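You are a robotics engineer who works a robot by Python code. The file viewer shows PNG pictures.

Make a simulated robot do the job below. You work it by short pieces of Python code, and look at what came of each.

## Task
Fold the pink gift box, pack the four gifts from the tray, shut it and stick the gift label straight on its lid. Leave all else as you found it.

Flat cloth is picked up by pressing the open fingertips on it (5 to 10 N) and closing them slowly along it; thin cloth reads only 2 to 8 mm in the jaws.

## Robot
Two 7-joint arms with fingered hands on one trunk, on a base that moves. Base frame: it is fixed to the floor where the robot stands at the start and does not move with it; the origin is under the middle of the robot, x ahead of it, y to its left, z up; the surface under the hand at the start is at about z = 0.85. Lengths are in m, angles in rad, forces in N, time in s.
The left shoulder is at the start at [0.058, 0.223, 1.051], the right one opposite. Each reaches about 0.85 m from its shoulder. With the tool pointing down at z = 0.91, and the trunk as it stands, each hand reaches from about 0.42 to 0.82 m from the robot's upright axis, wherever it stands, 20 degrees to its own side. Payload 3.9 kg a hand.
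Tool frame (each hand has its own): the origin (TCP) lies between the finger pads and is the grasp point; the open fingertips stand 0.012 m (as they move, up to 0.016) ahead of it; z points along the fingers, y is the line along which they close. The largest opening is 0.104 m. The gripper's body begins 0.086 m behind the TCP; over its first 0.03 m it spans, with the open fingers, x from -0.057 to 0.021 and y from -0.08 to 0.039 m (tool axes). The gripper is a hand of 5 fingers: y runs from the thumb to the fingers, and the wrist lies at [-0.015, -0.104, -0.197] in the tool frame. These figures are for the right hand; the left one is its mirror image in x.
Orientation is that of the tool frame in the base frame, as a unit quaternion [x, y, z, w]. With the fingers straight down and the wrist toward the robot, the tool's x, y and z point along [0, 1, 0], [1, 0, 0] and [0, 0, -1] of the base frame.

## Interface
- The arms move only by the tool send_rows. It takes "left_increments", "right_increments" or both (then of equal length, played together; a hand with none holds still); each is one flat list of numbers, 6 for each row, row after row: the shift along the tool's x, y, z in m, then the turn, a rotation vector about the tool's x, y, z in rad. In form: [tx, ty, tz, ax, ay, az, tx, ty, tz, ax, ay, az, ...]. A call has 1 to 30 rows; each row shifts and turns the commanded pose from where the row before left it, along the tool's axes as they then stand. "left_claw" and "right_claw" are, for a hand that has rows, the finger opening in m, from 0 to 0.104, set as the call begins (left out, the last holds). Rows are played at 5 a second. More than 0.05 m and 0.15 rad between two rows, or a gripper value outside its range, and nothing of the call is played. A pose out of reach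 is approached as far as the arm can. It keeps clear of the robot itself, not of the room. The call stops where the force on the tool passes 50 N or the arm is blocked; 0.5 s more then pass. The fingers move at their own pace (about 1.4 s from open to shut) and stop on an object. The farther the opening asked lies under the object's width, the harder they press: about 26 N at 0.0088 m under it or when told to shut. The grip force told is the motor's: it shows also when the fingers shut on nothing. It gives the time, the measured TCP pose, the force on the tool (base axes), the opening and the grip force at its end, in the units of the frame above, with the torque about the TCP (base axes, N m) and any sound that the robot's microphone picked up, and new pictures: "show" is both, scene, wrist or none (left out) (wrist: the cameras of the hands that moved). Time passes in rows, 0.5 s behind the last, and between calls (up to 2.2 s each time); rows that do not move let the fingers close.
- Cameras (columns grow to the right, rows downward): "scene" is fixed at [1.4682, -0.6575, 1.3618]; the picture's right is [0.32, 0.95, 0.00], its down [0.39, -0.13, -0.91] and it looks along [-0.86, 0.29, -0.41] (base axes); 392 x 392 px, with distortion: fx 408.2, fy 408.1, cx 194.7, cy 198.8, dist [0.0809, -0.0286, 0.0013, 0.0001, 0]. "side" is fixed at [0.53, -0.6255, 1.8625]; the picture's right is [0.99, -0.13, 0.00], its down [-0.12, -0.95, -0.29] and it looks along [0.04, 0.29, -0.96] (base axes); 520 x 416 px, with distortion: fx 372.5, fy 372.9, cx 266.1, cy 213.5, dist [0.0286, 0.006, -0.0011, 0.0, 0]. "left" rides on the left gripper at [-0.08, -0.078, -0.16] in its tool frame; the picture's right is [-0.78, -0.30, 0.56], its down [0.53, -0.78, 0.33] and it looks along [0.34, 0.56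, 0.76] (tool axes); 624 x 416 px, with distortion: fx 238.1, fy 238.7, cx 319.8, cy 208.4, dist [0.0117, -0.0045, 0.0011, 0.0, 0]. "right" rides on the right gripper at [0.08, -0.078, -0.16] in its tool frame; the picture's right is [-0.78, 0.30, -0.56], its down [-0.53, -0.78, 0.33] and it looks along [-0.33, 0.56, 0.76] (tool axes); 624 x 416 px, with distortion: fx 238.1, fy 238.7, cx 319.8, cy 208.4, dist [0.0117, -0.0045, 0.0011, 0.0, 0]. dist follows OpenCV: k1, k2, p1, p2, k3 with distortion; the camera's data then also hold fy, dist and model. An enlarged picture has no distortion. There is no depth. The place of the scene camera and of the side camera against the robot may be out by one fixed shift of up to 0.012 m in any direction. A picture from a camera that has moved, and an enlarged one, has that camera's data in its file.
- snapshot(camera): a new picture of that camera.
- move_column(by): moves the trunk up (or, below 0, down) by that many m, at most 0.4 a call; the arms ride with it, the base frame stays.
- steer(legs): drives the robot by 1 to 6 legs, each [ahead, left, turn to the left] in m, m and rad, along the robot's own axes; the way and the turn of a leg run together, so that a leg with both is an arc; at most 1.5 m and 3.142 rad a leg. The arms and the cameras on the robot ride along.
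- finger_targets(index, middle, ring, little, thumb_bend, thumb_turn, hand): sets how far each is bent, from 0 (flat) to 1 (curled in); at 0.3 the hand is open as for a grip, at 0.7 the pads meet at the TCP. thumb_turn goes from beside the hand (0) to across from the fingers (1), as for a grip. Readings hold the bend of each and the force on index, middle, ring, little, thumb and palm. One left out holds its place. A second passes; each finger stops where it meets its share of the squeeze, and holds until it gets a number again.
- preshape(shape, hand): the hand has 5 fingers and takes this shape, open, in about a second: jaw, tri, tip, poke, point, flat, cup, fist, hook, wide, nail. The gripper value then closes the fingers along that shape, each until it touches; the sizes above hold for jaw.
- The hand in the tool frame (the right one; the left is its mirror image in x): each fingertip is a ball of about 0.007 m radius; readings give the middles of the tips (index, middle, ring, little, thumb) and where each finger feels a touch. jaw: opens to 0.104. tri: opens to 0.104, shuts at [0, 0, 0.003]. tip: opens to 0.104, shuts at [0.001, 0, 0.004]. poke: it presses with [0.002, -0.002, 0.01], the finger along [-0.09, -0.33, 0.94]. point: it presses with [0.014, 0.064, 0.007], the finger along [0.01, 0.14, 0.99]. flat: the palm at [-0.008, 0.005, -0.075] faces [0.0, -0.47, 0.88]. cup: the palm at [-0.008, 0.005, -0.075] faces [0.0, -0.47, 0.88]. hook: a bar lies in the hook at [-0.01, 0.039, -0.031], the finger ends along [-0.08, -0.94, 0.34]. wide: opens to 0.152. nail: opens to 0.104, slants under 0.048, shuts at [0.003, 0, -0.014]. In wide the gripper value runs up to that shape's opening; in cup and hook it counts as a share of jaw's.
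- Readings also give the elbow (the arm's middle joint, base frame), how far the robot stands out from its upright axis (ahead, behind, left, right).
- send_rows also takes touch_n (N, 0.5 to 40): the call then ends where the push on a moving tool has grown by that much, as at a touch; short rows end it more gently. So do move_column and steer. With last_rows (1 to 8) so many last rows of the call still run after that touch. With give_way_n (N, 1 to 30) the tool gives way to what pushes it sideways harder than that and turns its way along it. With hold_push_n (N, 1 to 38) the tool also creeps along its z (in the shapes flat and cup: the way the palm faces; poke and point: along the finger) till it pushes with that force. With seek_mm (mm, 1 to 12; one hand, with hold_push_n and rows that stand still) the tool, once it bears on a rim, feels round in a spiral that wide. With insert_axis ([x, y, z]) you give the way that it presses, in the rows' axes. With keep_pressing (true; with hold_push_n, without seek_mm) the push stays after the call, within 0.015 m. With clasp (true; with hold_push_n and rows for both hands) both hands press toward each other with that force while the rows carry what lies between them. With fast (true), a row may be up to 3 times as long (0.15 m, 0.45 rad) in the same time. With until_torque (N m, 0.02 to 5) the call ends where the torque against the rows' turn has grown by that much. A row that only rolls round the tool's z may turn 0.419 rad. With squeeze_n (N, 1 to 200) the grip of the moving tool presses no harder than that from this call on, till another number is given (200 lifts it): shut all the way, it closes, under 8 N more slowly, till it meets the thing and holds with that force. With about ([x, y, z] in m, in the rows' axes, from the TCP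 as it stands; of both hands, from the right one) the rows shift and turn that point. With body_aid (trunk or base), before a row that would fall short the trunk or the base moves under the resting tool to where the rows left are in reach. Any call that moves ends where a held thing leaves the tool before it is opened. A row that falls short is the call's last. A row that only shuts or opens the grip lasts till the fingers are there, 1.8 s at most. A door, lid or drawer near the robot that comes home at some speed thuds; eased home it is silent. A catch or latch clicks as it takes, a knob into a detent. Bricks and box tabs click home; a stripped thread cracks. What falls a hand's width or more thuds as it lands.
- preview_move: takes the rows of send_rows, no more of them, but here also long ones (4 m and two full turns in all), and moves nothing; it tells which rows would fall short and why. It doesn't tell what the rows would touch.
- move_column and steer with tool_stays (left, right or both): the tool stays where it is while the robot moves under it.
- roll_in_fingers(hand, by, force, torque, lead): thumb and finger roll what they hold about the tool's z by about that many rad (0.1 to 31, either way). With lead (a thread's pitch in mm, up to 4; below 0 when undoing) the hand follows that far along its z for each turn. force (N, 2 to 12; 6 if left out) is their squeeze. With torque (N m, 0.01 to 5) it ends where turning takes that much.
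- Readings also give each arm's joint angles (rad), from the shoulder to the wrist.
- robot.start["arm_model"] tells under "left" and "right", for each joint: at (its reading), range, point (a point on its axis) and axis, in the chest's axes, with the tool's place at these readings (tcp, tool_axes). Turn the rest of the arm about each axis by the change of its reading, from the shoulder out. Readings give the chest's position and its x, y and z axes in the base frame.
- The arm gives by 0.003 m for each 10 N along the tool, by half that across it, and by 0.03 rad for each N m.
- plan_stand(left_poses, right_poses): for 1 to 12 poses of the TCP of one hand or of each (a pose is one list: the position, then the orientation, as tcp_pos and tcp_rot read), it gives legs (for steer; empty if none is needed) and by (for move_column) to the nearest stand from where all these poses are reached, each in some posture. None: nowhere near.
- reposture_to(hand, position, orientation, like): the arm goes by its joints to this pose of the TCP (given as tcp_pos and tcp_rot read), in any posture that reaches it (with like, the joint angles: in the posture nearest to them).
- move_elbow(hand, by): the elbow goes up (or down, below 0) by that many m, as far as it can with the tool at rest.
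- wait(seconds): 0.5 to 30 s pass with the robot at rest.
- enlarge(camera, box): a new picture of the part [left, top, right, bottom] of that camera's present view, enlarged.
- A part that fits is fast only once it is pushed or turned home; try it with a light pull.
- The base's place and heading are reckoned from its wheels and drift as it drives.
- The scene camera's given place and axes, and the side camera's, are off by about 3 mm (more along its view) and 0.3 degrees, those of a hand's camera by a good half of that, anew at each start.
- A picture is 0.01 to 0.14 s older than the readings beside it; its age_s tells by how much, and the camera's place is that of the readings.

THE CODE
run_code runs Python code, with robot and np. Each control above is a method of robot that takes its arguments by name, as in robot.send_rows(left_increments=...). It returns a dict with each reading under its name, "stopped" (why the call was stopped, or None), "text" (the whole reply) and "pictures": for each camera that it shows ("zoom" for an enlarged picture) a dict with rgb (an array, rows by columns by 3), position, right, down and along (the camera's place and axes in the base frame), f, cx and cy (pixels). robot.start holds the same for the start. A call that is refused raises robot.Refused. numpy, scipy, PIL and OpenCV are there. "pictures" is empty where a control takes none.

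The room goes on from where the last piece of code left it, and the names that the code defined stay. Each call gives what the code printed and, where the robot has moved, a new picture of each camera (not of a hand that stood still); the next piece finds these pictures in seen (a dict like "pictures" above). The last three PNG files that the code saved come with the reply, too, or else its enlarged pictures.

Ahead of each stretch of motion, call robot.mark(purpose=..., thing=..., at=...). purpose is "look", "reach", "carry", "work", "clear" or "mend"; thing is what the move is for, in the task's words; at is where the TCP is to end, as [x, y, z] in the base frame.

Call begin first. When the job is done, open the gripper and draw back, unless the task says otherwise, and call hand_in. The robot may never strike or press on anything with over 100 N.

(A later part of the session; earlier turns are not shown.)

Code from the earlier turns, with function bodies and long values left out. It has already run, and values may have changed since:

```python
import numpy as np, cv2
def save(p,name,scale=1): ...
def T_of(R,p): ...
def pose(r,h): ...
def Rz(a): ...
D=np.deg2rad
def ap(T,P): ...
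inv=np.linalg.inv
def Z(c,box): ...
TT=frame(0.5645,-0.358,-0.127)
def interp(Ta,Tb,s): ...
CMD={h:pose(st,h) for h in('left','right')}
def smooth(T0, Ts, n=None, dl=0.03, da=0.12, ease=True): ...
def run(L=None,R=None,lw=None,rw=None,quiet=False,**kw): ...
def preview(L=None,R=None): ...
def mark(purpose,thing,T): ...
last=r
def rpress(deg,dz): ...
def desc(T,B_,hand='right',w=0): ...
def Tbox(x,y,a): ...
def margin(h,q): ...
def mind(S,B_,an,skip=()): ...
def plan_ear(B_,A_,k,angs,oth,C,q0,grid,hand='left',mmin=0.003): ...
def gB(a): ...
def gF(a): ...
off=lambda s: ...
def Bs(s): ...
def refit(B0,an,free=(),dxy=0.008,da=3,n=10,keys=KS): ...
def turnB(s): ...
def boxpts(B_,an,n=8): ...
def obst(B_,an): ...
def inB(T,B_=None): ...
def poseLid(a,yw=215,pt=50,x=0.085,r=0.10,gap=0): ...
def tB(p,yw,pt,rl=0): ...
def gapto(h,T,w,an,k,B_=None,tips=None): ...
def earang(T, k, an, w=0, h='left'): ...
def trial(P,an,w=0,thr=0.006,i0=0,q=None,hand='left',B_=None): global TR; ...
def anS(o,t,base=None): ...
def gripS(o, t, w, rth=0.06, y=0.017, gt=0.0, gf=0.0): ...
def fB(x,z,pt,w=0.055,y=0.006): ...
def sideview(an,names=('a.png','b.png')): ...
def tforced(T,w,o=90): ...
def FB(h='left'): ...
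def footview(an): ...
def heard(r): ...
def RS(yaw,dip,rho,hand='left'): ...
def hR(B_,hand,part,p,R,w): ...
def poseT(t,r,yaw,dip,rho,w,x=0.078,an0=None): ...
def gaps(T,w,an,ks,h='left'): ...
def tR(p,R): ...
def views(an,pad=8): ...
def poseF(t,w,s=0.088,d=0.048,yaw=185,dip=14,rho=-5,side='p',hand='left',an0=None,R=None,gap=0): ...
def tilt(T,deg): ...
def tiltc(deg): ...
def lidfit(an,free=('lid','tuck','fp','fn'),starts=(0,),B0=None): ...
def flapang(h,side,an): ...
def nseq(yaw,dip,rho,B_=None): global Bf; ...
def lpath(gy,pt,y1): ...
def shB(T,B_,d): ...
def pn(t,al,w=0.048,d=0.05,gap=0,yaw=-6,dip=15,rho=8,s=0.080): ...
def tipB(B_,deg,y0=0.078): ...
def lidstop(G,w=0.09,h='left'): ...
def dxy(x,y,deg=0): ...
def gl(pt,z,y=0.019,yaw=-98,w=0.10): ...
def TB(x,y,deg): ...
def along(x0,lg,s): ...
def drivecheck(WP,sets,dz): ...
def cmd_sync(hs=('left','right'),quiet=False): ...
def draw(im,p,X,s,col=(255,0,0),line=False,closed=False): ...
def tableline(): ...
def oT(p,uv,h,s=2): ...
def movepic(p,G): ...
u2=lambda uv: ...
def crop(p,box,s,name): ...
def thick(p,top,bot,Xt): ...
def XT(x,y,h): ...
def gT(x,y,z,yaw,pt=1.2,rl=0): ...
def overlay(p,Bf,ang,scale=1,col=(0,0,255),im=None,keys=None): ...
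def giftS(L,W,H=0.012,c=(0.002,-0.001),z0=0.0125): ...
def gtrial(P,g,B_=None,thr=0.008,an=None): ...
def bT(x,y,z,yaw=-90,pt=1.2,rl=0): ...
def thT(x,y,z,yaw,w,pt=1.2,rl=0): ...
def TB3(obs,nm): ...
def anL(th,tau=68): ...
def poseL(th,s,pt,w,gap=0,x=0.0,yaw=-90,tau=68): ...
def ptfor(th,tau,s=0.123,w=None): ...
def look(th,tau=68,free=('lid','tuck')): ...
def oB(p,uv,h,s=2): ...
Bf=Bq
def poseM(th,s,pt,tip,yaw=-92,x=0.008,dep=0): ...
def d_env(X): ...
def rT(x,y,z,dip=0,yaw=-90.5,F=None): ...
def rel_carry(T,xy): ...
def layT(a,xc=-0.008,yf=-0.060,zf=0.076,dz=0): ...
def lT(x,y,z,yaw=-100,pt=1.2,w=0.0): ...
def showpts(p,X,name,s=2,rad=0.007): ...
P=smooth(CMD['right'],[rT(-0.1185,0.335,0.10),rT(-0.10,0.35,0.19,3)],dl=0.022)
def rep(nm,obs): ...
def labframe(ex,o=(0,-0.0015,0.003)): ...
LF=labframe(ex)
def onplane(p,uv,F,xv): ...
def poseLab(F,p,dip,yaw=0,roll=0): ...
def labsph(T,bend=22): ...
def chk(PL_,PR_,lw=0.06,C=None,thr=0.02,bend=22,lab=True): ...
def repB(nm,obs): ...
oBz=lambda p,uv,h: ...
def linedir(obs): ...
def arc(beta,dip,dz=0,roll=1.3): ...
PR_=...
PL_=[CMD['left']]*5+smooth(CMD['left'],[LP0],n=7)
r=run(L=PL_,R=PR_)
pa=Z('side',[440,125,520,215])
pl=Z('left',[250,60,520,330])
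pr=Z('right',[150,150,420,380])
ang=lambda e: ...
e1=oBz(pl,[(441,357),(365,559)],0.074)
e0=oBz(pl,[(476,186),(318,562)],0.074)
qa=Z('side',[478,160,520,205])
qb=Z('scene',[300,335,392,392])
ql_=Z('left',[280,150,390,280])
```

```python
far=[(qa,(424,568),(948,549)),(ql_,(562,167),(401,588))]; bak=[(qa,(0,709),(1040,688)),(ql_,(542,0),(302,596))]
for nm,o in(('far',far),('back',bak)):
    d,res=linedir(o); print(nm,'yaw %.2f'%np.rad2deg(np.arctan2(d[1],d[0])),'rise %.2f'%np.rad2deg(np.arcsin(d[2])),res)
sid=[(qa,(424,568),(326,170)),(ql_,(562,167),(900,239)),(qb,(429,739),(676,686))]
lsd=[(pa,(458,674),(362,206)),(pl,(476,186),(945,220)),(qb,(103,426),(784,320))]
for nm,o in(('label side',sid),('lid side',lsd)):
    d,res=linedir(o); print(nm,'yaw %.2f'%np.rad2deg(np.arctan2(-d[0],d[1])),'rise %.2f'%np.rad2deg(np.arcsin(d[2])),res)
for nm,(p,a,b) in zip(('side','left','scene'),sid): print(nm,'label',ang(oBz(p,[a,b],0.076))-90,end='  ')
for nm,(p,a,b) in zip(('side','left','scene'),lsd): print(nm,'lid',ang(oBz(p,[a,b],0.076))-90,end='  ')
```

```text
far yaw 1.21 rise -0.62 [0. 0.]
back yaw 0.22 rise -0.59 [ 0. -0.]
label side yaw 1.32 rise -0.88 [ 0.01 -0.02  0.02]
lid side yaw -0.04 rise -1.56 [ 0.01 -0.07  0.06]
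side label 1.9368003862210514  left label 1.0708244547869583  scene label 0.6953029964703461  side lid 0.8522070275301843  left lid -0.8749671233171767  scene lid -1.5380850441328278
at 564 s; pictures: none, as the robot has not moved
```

```python
c=np.array([-0.006,0.005,0]); Rc=Bf@T_of(Rz(D(-1.1)),c-Rz(D(-1.1))@c)@inv(Bf); R1=Rc@CMD['right']
LP1=lT(-0.004,-0.026,0.090,-128,-4,0.064); LP2=lT(-0.004,-0.026,0.068,-128,-4,0.064)
chk([LP1,lT(-0.004,-0.026,0.076,-128,-4,0.064)],[R1]*2,lw=0.064,thr=0.006,lab=False)
mark('work','gift label',lT(-0.004,-0.026,0.078,-128,-4,0.064))
P=[interp(CMD['left'],LP1,0.6),LP1]+[interp(LP1,LP2,s) for s in np.arange(1,8)/7]
r=run(L=P,R=[R1],touch_n=4.5); cmd_sync()
print(r.get('left_touch'),ap(inv(Bf),ap(pose(last,'left'),np.array(last['left_fingertips']))).round(4))
pa=Z('side',[440,125,520,215]); save(pa,'a.png',2)
pl=Z('left',[250,60,520,330]); save(pl,'b.png',2)
pr=Z('right',[150,150,420,380]); save(pr,'c.png',2)
```

```text
0 L ['middleTip-lid 5', 'thumb-other:index 23'] R ['thumbTip-lid 4'] lab [] err 0 0
1 L ['indexTip-lid -8', 'thumb-other:index 19'] R ['thumbTip-lid 4'] lab [] err 0 0
ql [ 1.51  0.69 -1.3   1.31  1.43 -1.14 -0.02] qr [ 1.14 -0.27 -1.45  1.21 -0.53 -1.54  1.6 ] elbows [0.89 0.46 0.25] [0.36 0.46 0.13]
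t 566.2 stopped=stopped in row 7 (left hand): the force on the tool changed by as much as was asked; the commanded pose now lies on the row's line, as far along as the tool got
 l p[ 1.2588 -0.321   0.9386] err 14.1mm/0.5deg F[-0.5, 0.1, 2.3] w0.0638 g0.1 ff[0.4, 1.4, 0.0, 0.1, 0.0, 0.0] q[ 1.5  0.7 -1.3  1.3  1.4 -1.1 -0. ]
 r p[ 1.2384 -0.2815  0.9449] err 2.7mm/0.2deg F[0.1, 0.4, 0.5] w0.0001 g10.4 ff[5.6, 3.5, 0.0, 0.0, 8.9, 0.0] q[ 1.2 -0.3 -1.5  1.2 -0.5 -1.6  1.6]
   >> left joints allow a turn about the tool's z of: [1.047, -2.443]
   >> right joints allow a turn about the tool's z of: [0.175, -1.92]
   >> stopped in row 7 (left hand): the force on the tool changed by as much as was asked; the commanded pose now lies on the row's line, as far along as the tool got
left cmd-meas [-0.1  0.4  0.6] 0.38 deg
right cmd-meas [-0.3  1.1  0.9] 0.11 deg
[[-0.0095, 0.0413, 0.0121], [0.0133, 0.0392, 0.0118], None, None, None] [[-0.0099 -0.0209  0.0813]
 [ 0.0036 -0.032   0.0818]
 [ 0.016  -0.0432  0.0855]
 [ 0.0261 -0.0545  0.0973]
 [ 0.0429  0.0373  0.0879]]
at 566 s; pictures: scene, left, side, a.png, b.png, c.png
```

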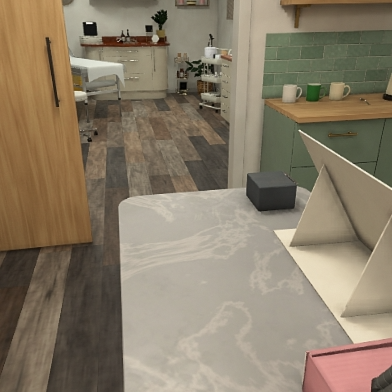

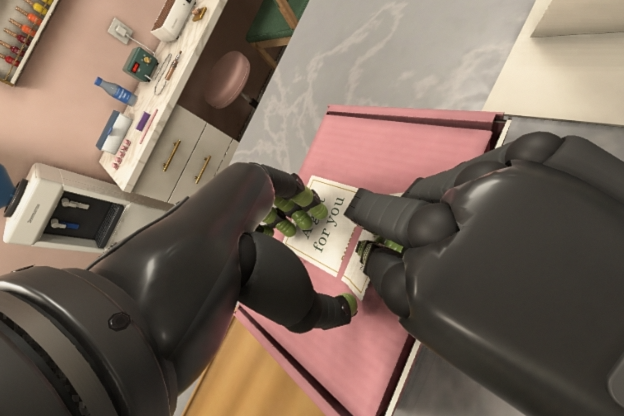

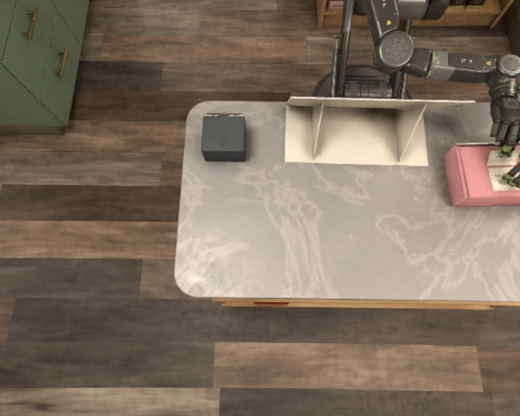

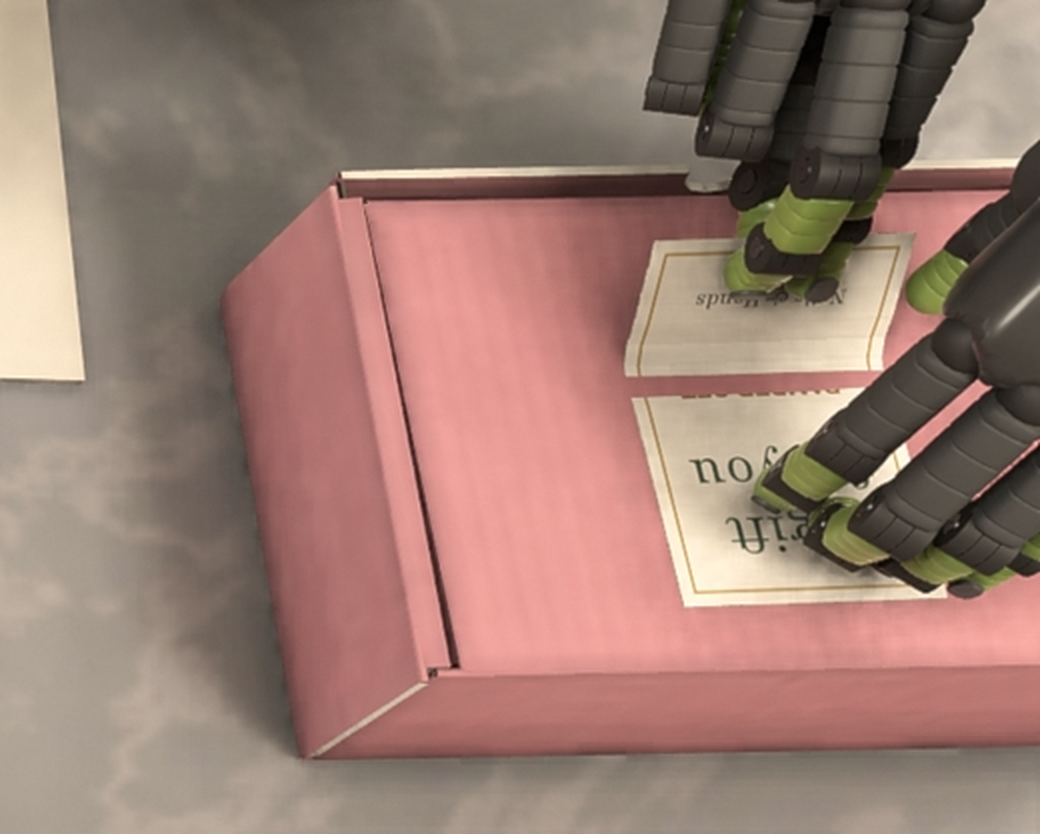

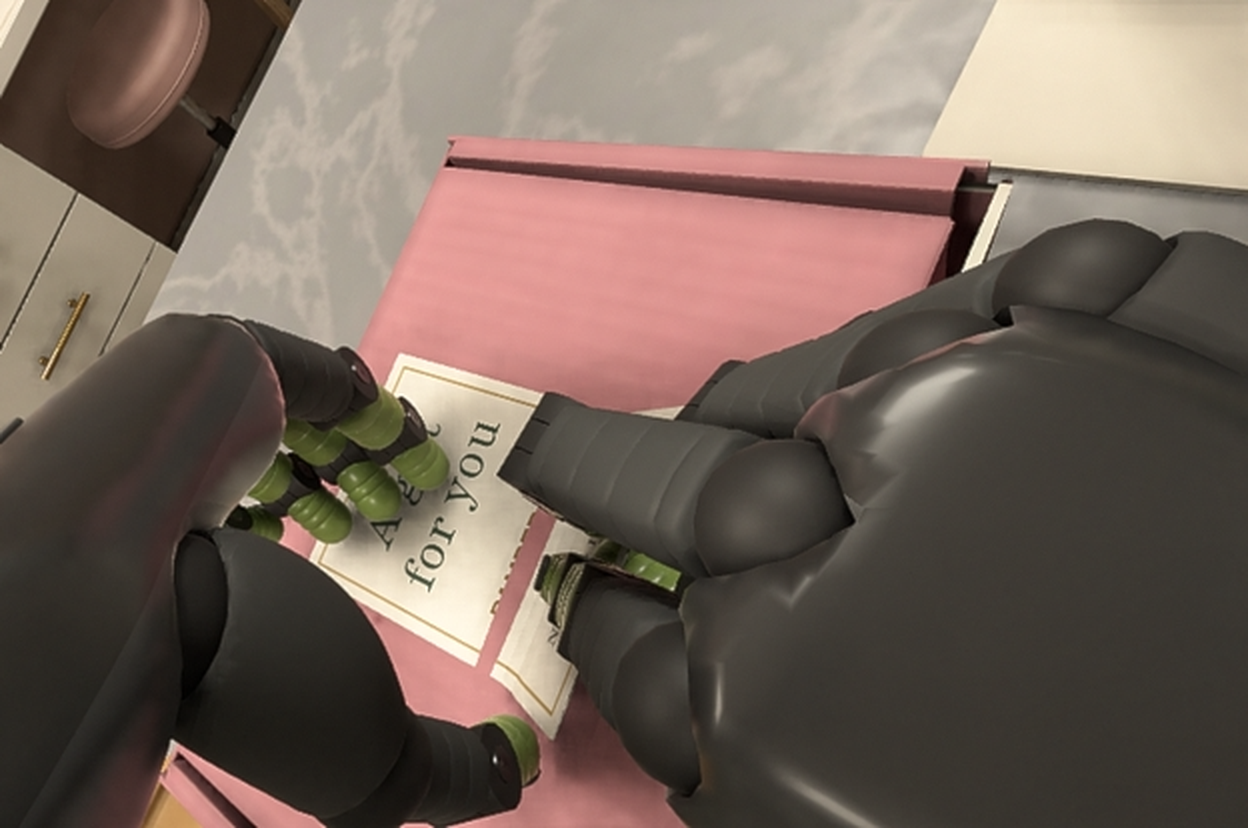

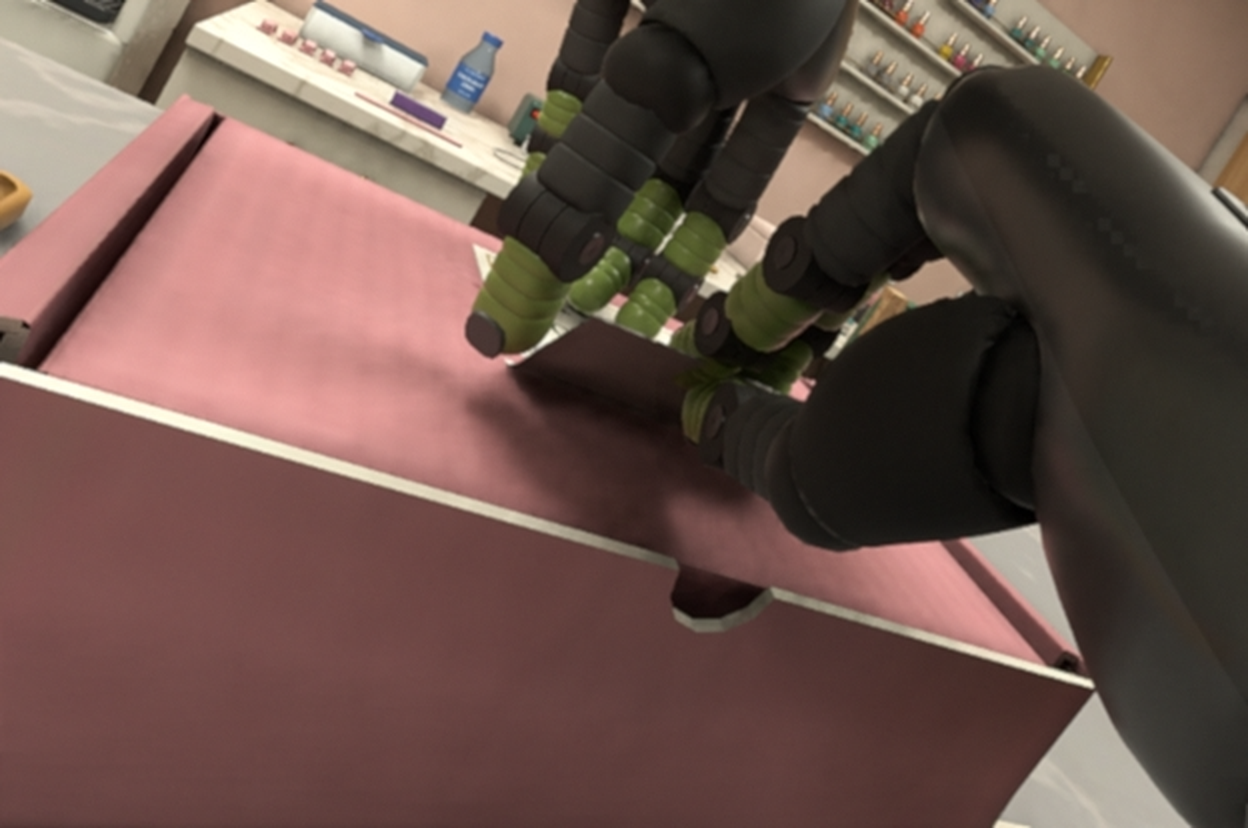

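```python
R0=CMD['right'].copy(); d=np.array([0,np.cos(D(27)),np.sin(D(27))])
RPK=poseLab(Bf,[-0.09,0.135,0.17],24,0,4)
PR_=[shB(R0,Bf,d*0.0005),shB(R0,Bf,d*0.006),shB(R0,Bf,d*0.018)]; PR_+=smooth(PR_[-1],[shB(R0,Bf,d*0.045+[-0.008,0,0.005]),RPK],dl=0.03,ease=True)
L0=CMD['left'].copy(); L1=shB(L0,Bf,[0,0,-0.0035]); PL_=[L1]*len(PR_)
print(len(PR_)); chk(PL_,PR_,lw=0.064,thr=0.003,lab=False); r_=preview(L=PL_,R=PR_)
print('left at the end piece'); chk([lT(-0.024,0.04,0.082,-110,-4,0.064),lT(0.012,0.04,0.082,-110,-4,0.064),lT(-0.024,0.04,0.11,-110,-4,0.064)],[RPK]*3,lw=0.064,thr=0.003,lab=False)
```

```text
10
0 L ['middleTip-lid -6', 'thumb-other:index 19'] R [] lab [] err 0 0
1 L ['middleTip-lid -6', 'thumb-other:index 22'] R [] lab [] err 0 0
2 L ['middleTip-lid -6', 'thumb-other:index 28'] R [] lab [] err 0 0
3 L ['middleTip-lid -6', 'thumb-other:indexTip 37'] R [] lab [] err 0 0
4 L ['middleTip-lid -6', 'cam-other:index 31'] R [] lab [] err 0 0
5 L ['middleTip-lid -6', 'cam-other:index 29'] R [] lab [] err 0 0
6 L ['middleTip-lid -6', 'cam-other:index 35'] R [] lab [] err 0 0
7 L ['middleTip-lid -6'] R [] lab [] err 0 0
8 L ['middleTip-lid -6'] R [] lab [] err 0 0
9 L ['middleTip-lid -6'] R [] lab [] err 0 0
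ql [ 1.49  0.68 -1.26  1.3   1.41 -1.17 -0.03] qr [ 0.89 -0.01 -1.33  1.85 -0.97 -1.6   1.25] elbows [0.89 0.46 0.24] [0.27 0.5  0.06]
every row is in reach
left at the end piece
0 L ['middleTip-lid -3', 'cam-other:index 2'] R [] lab [] err 0 0
1 L ['middleTip-lid -3', 'cam-other:index 23'] R [] lab [] err 0 0
2 L ['cam-other:index 27'] R [] lab [] err 0 0
ql [ 1.58  0.77 -1.35  1.73  1.2  -1.29  0.66] qr [ 0.93 -0.   -1.36  1.85 -0.94 -1.63  1.28] elbows [0.91 0.47 0.27] [0.27 0.49 0.07]
at 566 s; pictures: scene, side
```

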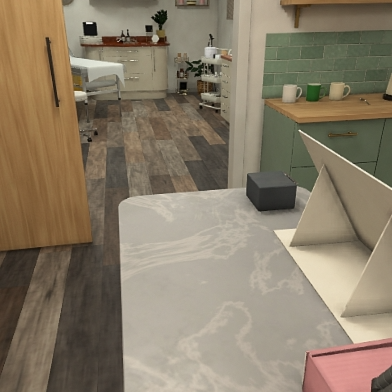

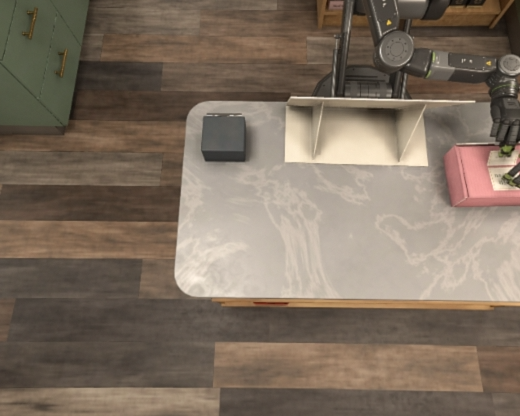

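```python
RPK=poseLab(Bf,[-0.075,0.205,0.14],16,0,4)
PR_=[shB(R0,Bf,d*0.0005),shB(R0,Bf,d*0.006),shB(R0,Bf,d*0.018)]; PR_+=smooth(PR_[-1],[poseLab(Bf,[-0.014,0.095,0.111],34,0,2),RPK],dl=0.03,ease=True)
PL_=[L1]*len(PR_)
print(len(PR_)); chk(PL_,PR_,lw=0.064,thr=0.015,lab=False); r_=preview(L=PL_,R=PR_)
print('left at the end piece'); chk([lT(-0.024,0.04,0.082,-115,-4,0.064),lT(0.012,0.04,0.082,-115,-4,0.064),lT(-0.024,0.04,0.11,-115,-4,0.064)],[RPK]*3,lw=0.064,thr=0.003,lab=False)
```

```text
11
0 L ['middleTip-lid -6', 'thumb-other:index 19'] R ['thumbTip-lid 3', 'thumb-tuck 13'] lab [] err 0 0
1 L ['middleTip-lid -6', 'thumb-other:index 22'] R ['thumbTip-lid 6', 'thumb-tuck 12'] lab [] err 0 0
2 L ['middleTip-lid -6', 'thumb-other:index 28'] R ['thumbTip-lid 11', 'thumbTip-tuck 14'] lab [] err 0 0
3 L ['middleTip-lid -6'] R [] lab [] err 0 0
4 L ['middleTip-lid -6'] R [] lab [] err 0 0
5 L ['middleTip-lid -6'] R [] lab [] err 0 0
6 L ['middleTip-lid -6'] R [] lab [] err 0 0
7 L ['middleTip-lid -6'] R [] lab [] err 0 0
8 L ['middleTip-lid -6'] R [] lab [] err 0 0
9 L ['middleTip-lid -6'] R [] lab [] err 0 0
10 L ['middleTip-lid -6'] R [] lab [] err 0 0
ql [ 1.48  0.68 -1.25  1.3   1.4  -1.17 -0.03] qr [ 0.67 -0.03 -1.44  1.86 -1.34 -1.58  1.3 ] elbows [0.89 0.46 0.24] [0.28 0.55 0.01]
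every row is in reach
left at the end piece
0 L ['middleTip-lid -3'] R [] lab [] err 0 0
1 L ['middleTip-lid -3'] R [] lab [] err 0 0
ql [ 1.57  0.79 -1.33  1.71  1.25 -1.26  0.54] qr [ 0.68 -0.02 -1.45  1.86 -1.33 -1.59  1.3 ] elbows [0.92 0.47 0.26] [0.28 0.55 0.01]
at 566 s; pictures: scene, side
```

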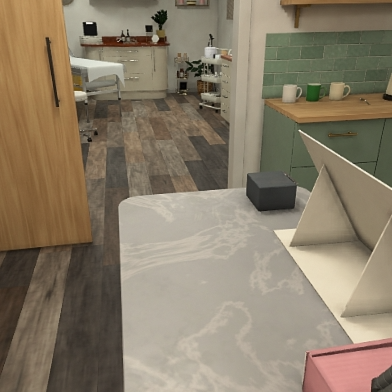

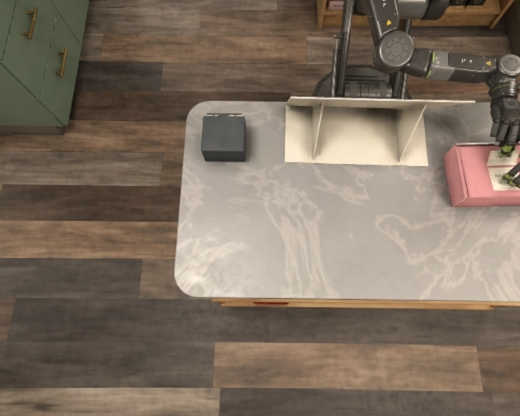

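```python
mark('clear','gift label',RPK)
r=run(L=PL_[:4],R=PR_[:4],rw=0.009)
print(r.get('left_touch'),r.get('right_touch'))
pa=Z('side',[440,125,520,215]); save(pa,'a.png',2)
pr=Z('right',[150,150,420,380]); save(pr,'c.png',2)
```

```text
t 567.6 stopped=None
 l p[ 1.2585 -0.322   0.9407] err 5.2mm/1.1deg F[0.0, 2.8, 9.3] w0.0629 g0.1 ff[3.4, 6.0, 0.0, 0.1, 0.1, 0.0] q[ 1.5  0.7 -1.3  1.3  1.4 -1.1 -0. ]
 r p[ 1.2361 -0.2483  0.9591] err 2.2mm/0.3deg F[-0.9, -3.1, -2.3] w0.0128 g0.0 ff[0.0, 0.0, 0.0, 0.1, 0.7, 0.0] q[ 1.2 -0.2 -1.5  1.3 -0.5 -1.7  1.6]
   >> left joints allow a turn about the tool's z of: [1.047, -2.443]
   >> right joints allow a turn about the tool's z of: [0.349, -2.094]
[[-0.0102, 0.0409, 0.011], [0.006, 0.0406, 0.012], None, None, None] [None, None, None, None, [0.001, -0.0095, 0.0018]]
at 568 s; pictures: scene, right, side, a.png, c.png
```

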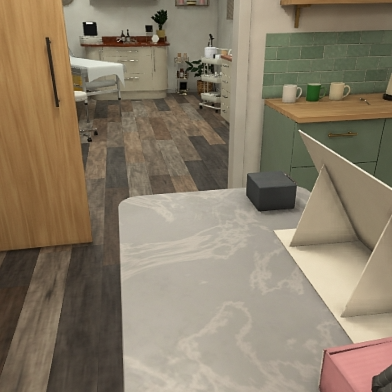

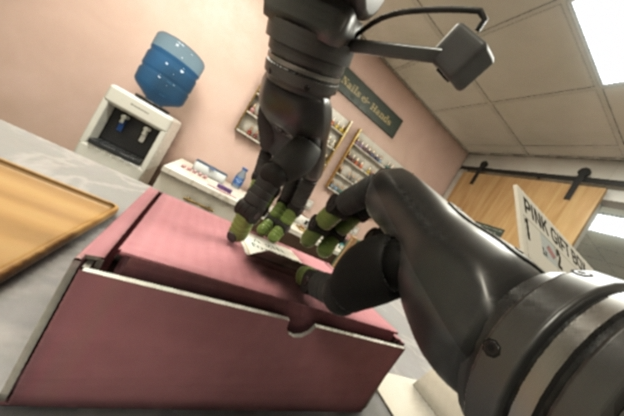

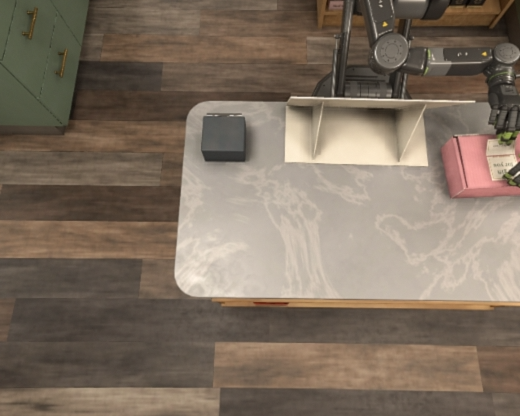

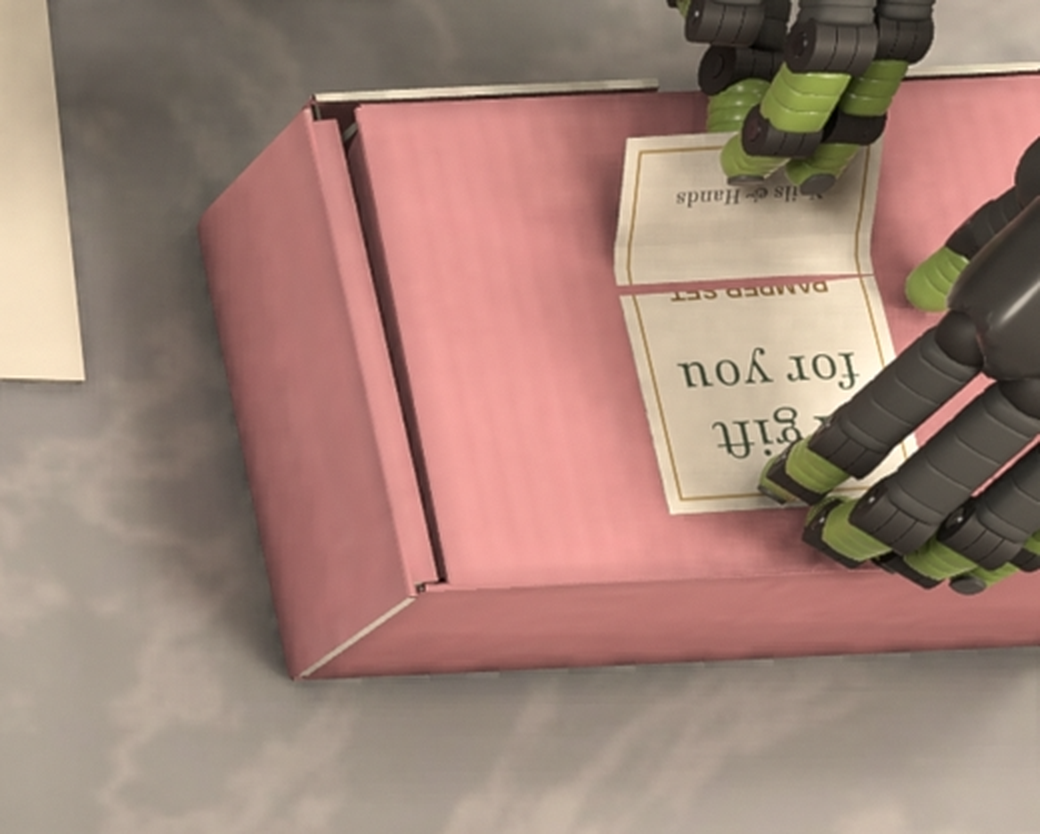

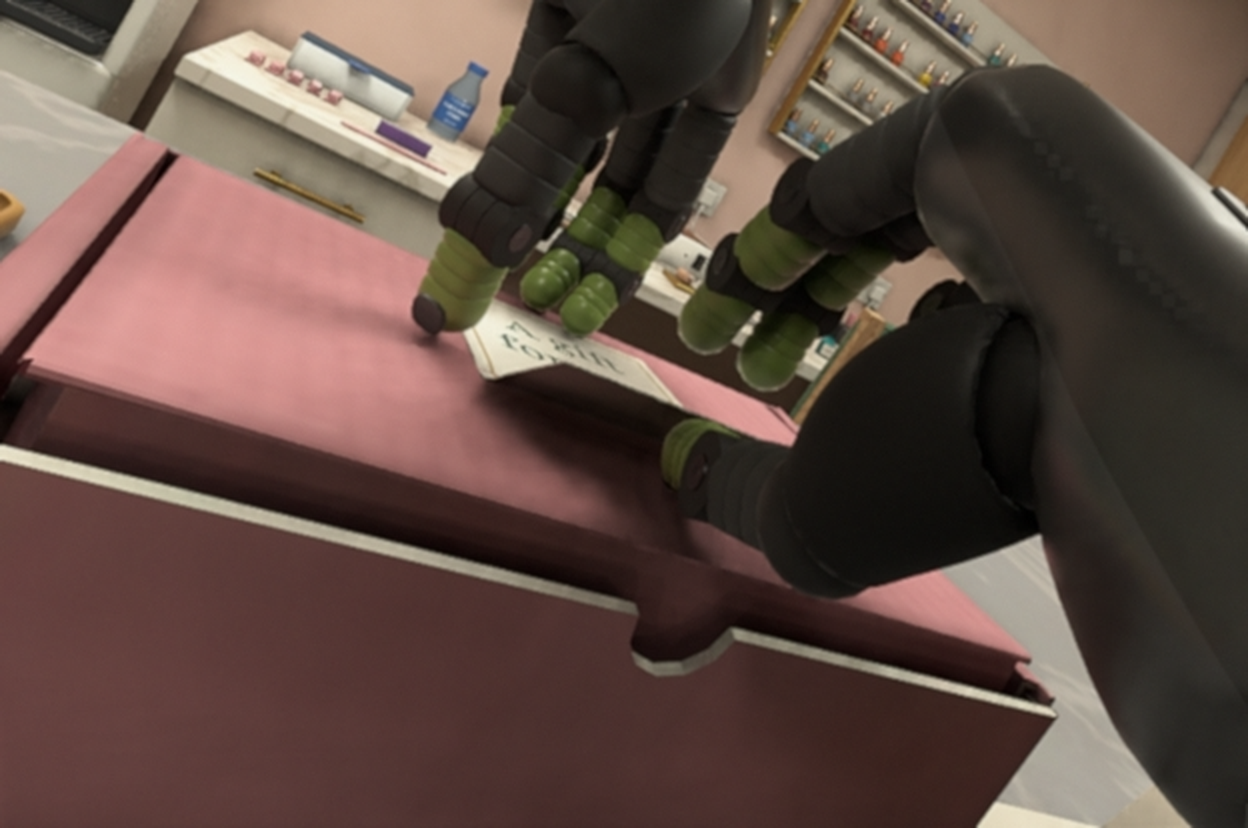

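```python
print(last['text'])
q1=Z('right',[245,225,355,315]); save(q1,'a.png',2)
q2=Z('side',[478,115,520,165]); save(q2,'b.png',2)
q3=Z('left',[280,150,480,350]); save(q3,'c.png',2)
```

```text
t: 567.6
left_tcp_pos: [1.2585, -0.322, 0.9407]
left_tcp_rot: [0.928, -0.372, 0.008, -0.024]
left_contact_force: [0.0, 2.8, 9.3]
left_wrist_torque: [-0.25, 0.27, -0.02]
left_grip_width: 0.0629
left_grasp_force: 0.1
left_shape: jaw
left_bend: [0.46, 0.45, 0.45, 0.45, 0.46, 0.99]
left_finger forces: [3.4, 6.0, 0.0, 0.1, 0.1, 0.0]
left_fingertips: [[-0.0062, 0.0382, 0.0044], [0.0099, 0.0406, 0.0032], [0.028, 0.0404, 0.0006], [0.0429, 0.0424, -0.0114], [-0.0003, -0.0396, 0.0032]]
left_touch: [[-0.0102, 0.0409, 0.011], [0.006, 0.0406, 0.012], -, -, -]
left_joint angles: [1.51, 0.702, -1.288, 1.314, 1.436, -1.134, -0.03]
left_elbow: [1.5192, -0.0268, 1.1005]
right_tcp_pos: [1.2361, -0.2483, 0.9591]
right_tcp_rot: [0.883, -0.126, -0.021, 0.453]
right_contact_force: [-0.9, -3.1, -2.3]
right_wrist_torque: [-0.06, -0.01, -0.02]
right_grip_width: 0.0128
right_grasp_force: 0.0
right_shape: tri
right_bend: [0.66, 0.67, 0.97, 0.98, 0.63, 1.0]
right_finger forces: [0.0, 0.0, 0.0, 0.1, 0.7, 0.0]
right_fingertips: [[0.0092, 0.0116, 0.0041], [-0.0091, 0.0112, 0.0046], [-0.025, -0.0067, -0.059], [-0.0354, -0.0079, -0.0644], [0.0001, -0.017, 0.0043]]
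right_touch: [-, -, -, -, [0.001, -0.0095, 0.0018]]
right_joint angles: [1.157, -0.237, -1.513, 1.347, -0.522, -1.653, 1.592]
right_elbow: [0.9728, 0.0361, 0.9847]
left joints allow a turn about the tool's z of: [1.047, -2.443]
right joints allow a turn about the tool's z of: [0.349, -2.094]
trunk travel left (down, up): [-0.248, 0.144]
robot x, y, heading: [1.1493, 0.3174, -1.721]
stands out: [0.698, 0.394, 0.496, 0.287]
chest position: [1.1489, 0.3311, 1.1321]
chest axes: [[-0.1475, -0.9861, -0.0769], [0.989, -0.1478, -0.0017], [-0.0097, -0.0763, 0.997]]
at 568 s; pictures: a.png, b.png, c.png
```

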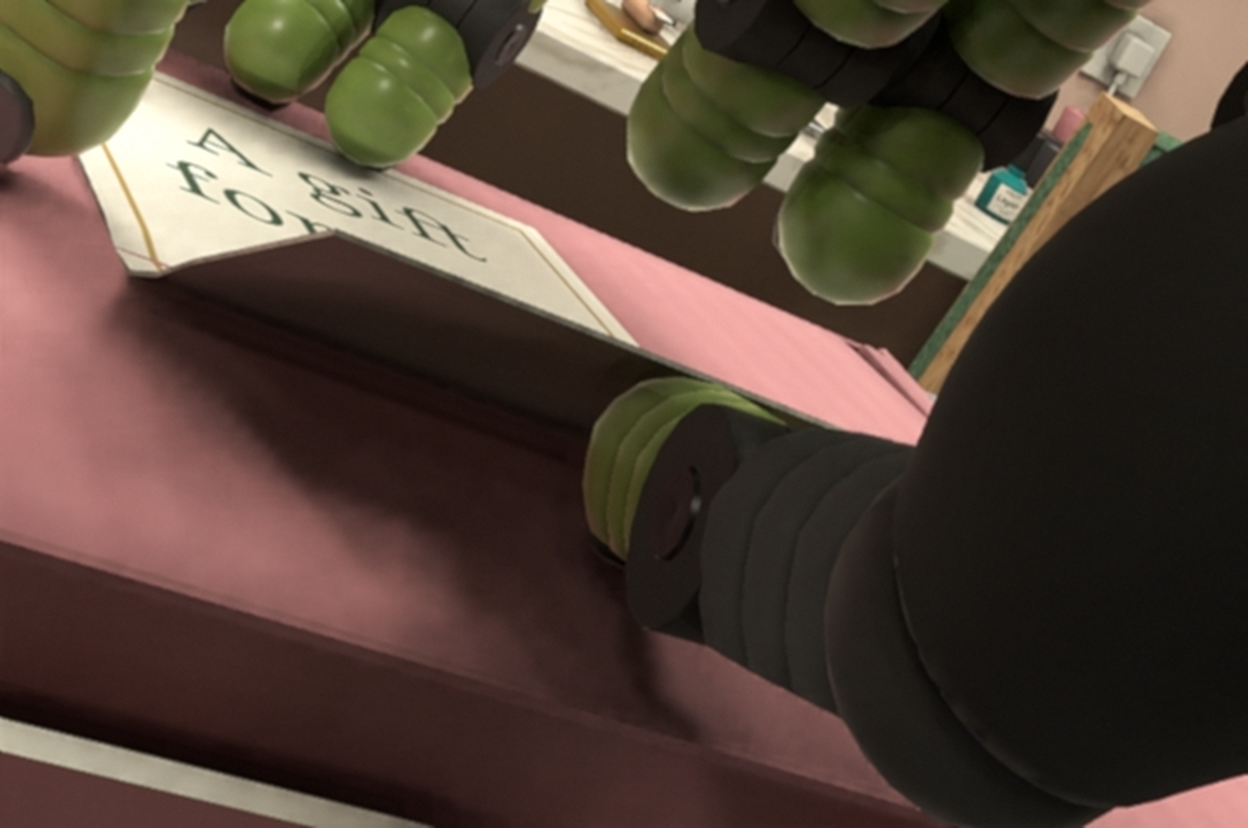

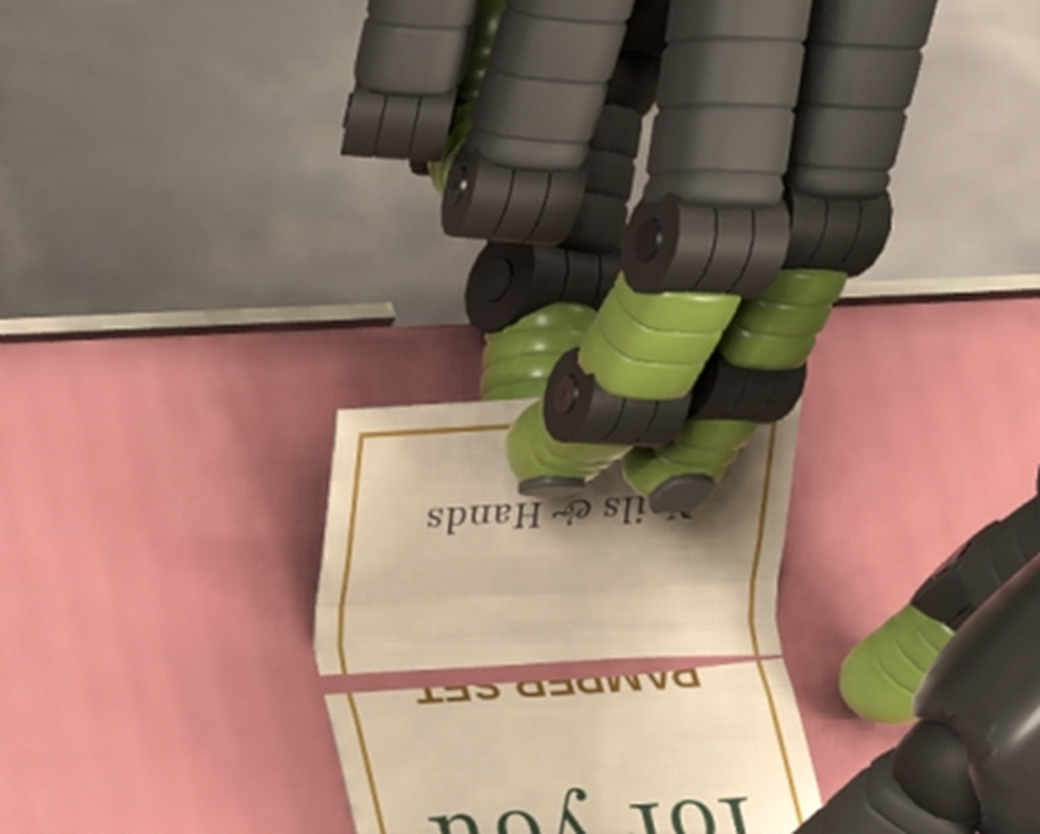

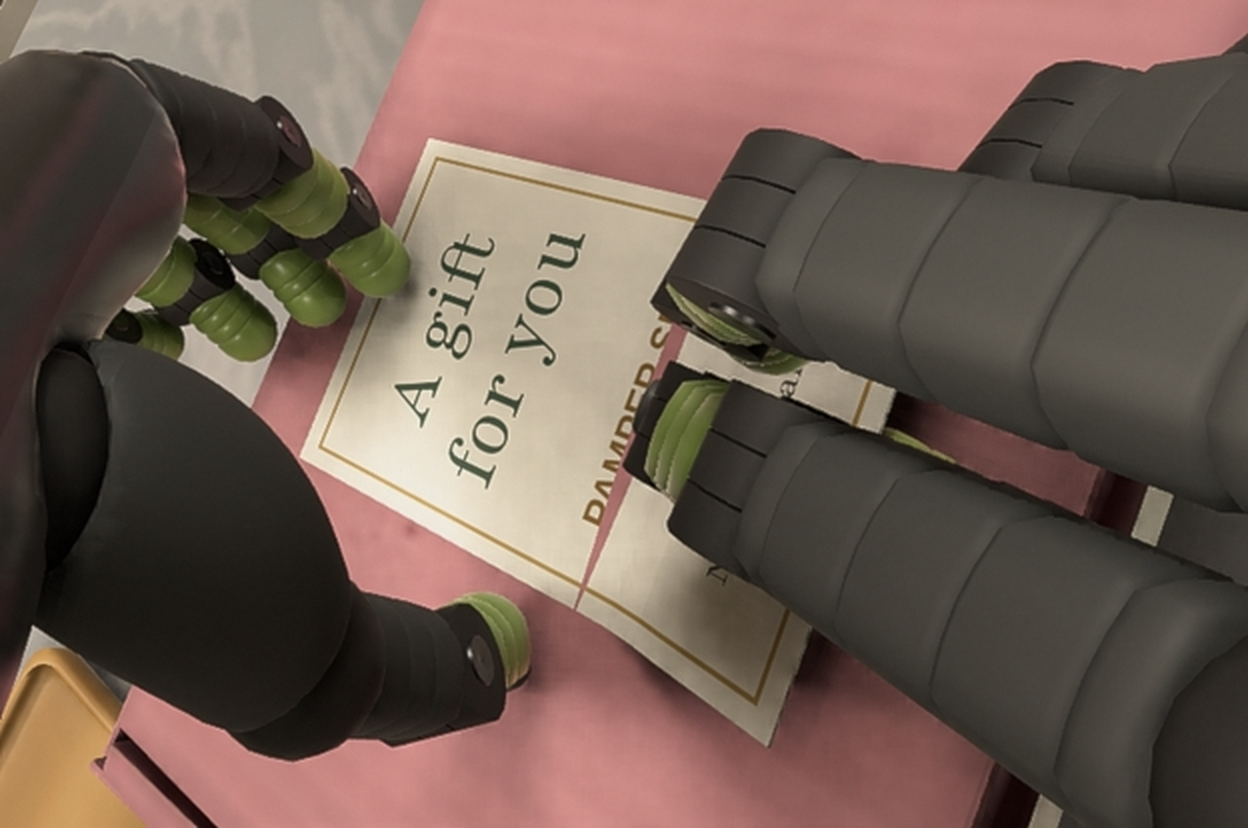

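```python
print('lid back edge',oBz(pa,[(447,587),(900,570)],0.0775),'ang',ang(oBz(pa,[(447,587),(900,570)],0.0775)))
print('bottom edge',oBz(pa,[(298,679),(1040,651)],0.0),ang(oBz(pa,[(298,679),(1040,651)],0.0)))
print('front wall top',oBz(pa,[(317,97),(1040,66)],0.077),ang(oBz(pa,[(317,97),(1040,66)],0.077)))
print('label far',oBz(pa,[(669,514),(830,506)],0.079))
old=np.array([-0.1122,-0.0794]); e=oBz(pa,[(447,587),(900,570)],0.0775); da=(ang(e)+0.17+ang(oBz(pa,[(317,97),(1040,66)],0.077)))/2
dB=T_of(Rz(D(da)),np.r_[e[0]-Rz(D(da))[:2,:2]@old,0]); print(da,dB[:3,3]); Bf_old=Bf.copy(); Bf=Bf@dB
repB('tab near +x',[(q1,(333,231)),(q3,(769,746))]); repB('tab near +x side',[(q2,(800,392)),(q3,(769,746))])
repB('hinge +x',[(q1,(133,275)),(q3,(577,608))]); repB('hinge +x side',[(q2,(781,656)),(q3,(577,608))])
repB('far -x',[(q1,(530,226)),(q3,(429,139))]); repB('far -x side',[(pa,(669,514)),(q3,(429,139))])
repB('lid front -x',[(pa,(358,106)),(pr,(1031,660))])
print('R tips',ap(inv(Bf),ap(pose(last,'right'),np.array(last['right_fingertips']))).round(4))
print('L tips',ap(inv(Bf),ap(pose(last,'left'),np.array(last['left_fingertips']))).round(4))
cmd_sync()
```

```text
lid back edge [[-0.1106 -0.053 ]
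 [ 0.0208 -0.0505]] ang 1.08997084532844
bottom edge [[-0.117  -0.0537]
 [ 0.1142 -0.0494]] 1.065499353057434
front wall top [[-0.1215  0.1049]
 [ 0.0985  0.1107]] 1.5101752830031105
label far [[-0.0433 -0.0324]
 [ 0.0037 -0.0309]]
1.3850730641657751 [-0.00035202  0.02908887  0.        ]
tab near +x B [0.0326 0.0571 0.0993] lab [ 0.0386 -0.0813 -0.0382] [0.0008 0.0008]
tab near +x side B [0.0364 0.0543 0.0911] lab [ 0.0425 -0.088  -0.0328] [0.0017 0.0017]
hinge +x B [0.0319 0.0186 0.0775] lab [ 0.0391 -0.0885  0.0054] [0.0023 0.0023]
hinge +x side B [0.0358 0.0151 0.0731] lab [ 0.0431 -0.0914  0.0102] [0.0011 0.0011]
far -x B [-0.0421 -0.0564  0.0745] lab [-0.0328 -0.0648  0.0789] [0.0004 0.0004]
far -x side B [-0.0415 -0.058   0.0735] lab [-0.0321 -0.0652  0.0807] [0.0007 0.0007]
lid front -x B [-0.1094  0.0754  0.079 ] lab [-0.1039 -0.1053 -0.0445] [0.0015 0.0015]
R tips [[-0.0027  0.0356  0.1167]
 [-0.0206  0.0386  0.1147]
 [-0.0274  0.1025  0.1365]
 [-0.0369  0.1093  0.138 ]
 [-0.007   0.0533  0.0929]]
L tips [[-0.0107 -0.0501  0.0844]
 [ 0.0002 -0.0622  0.0854]
 [ 0.0142 -0.0737  0.088 ]
 [ 0.0241 -0.0852  0.0998]
 [ 0.0433  0.006   0.0895]]
left cmd-meas [ 0.3  1.5 -5.2] 1.09 deg
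right cmd-meas [ 1.7  1.1 -0.5] 0.25 deg
at 568 s; pictures: scene, side
```

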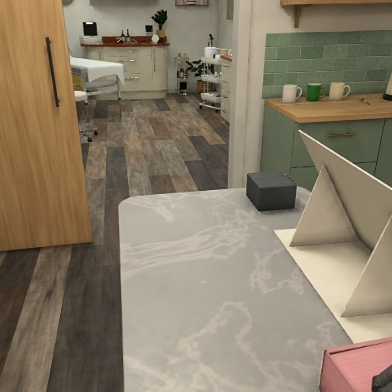

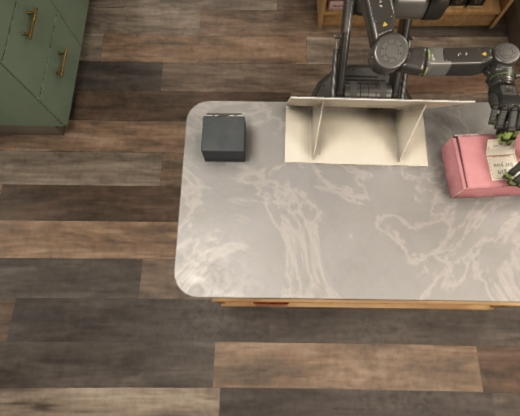

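```python
R0=CMD['right'].copy(); R1=shB(R0,Bf,[0,-0.004,0.0])
mark('mend','gift label',R1)
r=run(R=[interp(R0,R1,0.5),R1,R1,R1],rw=0.042)
print(r['right_fingertips'],r.get('right_touch'),r['right_wrist_torque'])
print('R tips',ap(inv(Bf),ap(pose(last,'right'),np.array(last['right_fingertips']))).round(4))
pa=Z('side',[440,115,520,205]); save(pa,'a.png',2)
q1=Z('right',[200,190,380,350]); save(q1,'b.png',2)
```

```text
t 569.1 stopped=None
 l p[ 1.2584 -0.3218  0.94  ] err 4.7mm/1.0deg F[-0.8, 0.1, 7.5] w0.0667 g0.0 ff[3.3, 4.4, 0.0, 0.0, 0.0, 0.0] q[ 1.5  0.7 -1.3  1.3  1.4 -1.1 -0. ]
 r p[ 1.2375 -0.2508  0.959 ] err 0.6mm/0.3deg F[-0.2, 0.6, 0.5] w0.0461 g0.0 ff[0.1, 0.0, 0.1, 0.1, 0.1, 0.0] q[ 1.2 -0.2 -1.5  1.3 -0.5 -1.6  1.6]
   >> right joints allow a turn about the tool's z of: [0.349, -2.094]
[[0.008, 0.0282, 0.0044], [-0.0091, 0.0281, 0.0042], [-0.0244, -0.0072, -0.0562], [-0.0366, -0.0078, -0.0614], [0.0004, -0.034, 0.0034]] None [0.0, -0.01, 0.01]
R tips [[-0.005   0.0237  0.1297]
 [-0.0217  0.0268  0.1284]
 [-0.0254  0.098   0.1345]
 [-0.0368  0.1046  0.1362]
 [-0.0023  0.0614  0.0797]]
at 569 s; pictures: scene, right, left, side, a.png, b.png
```

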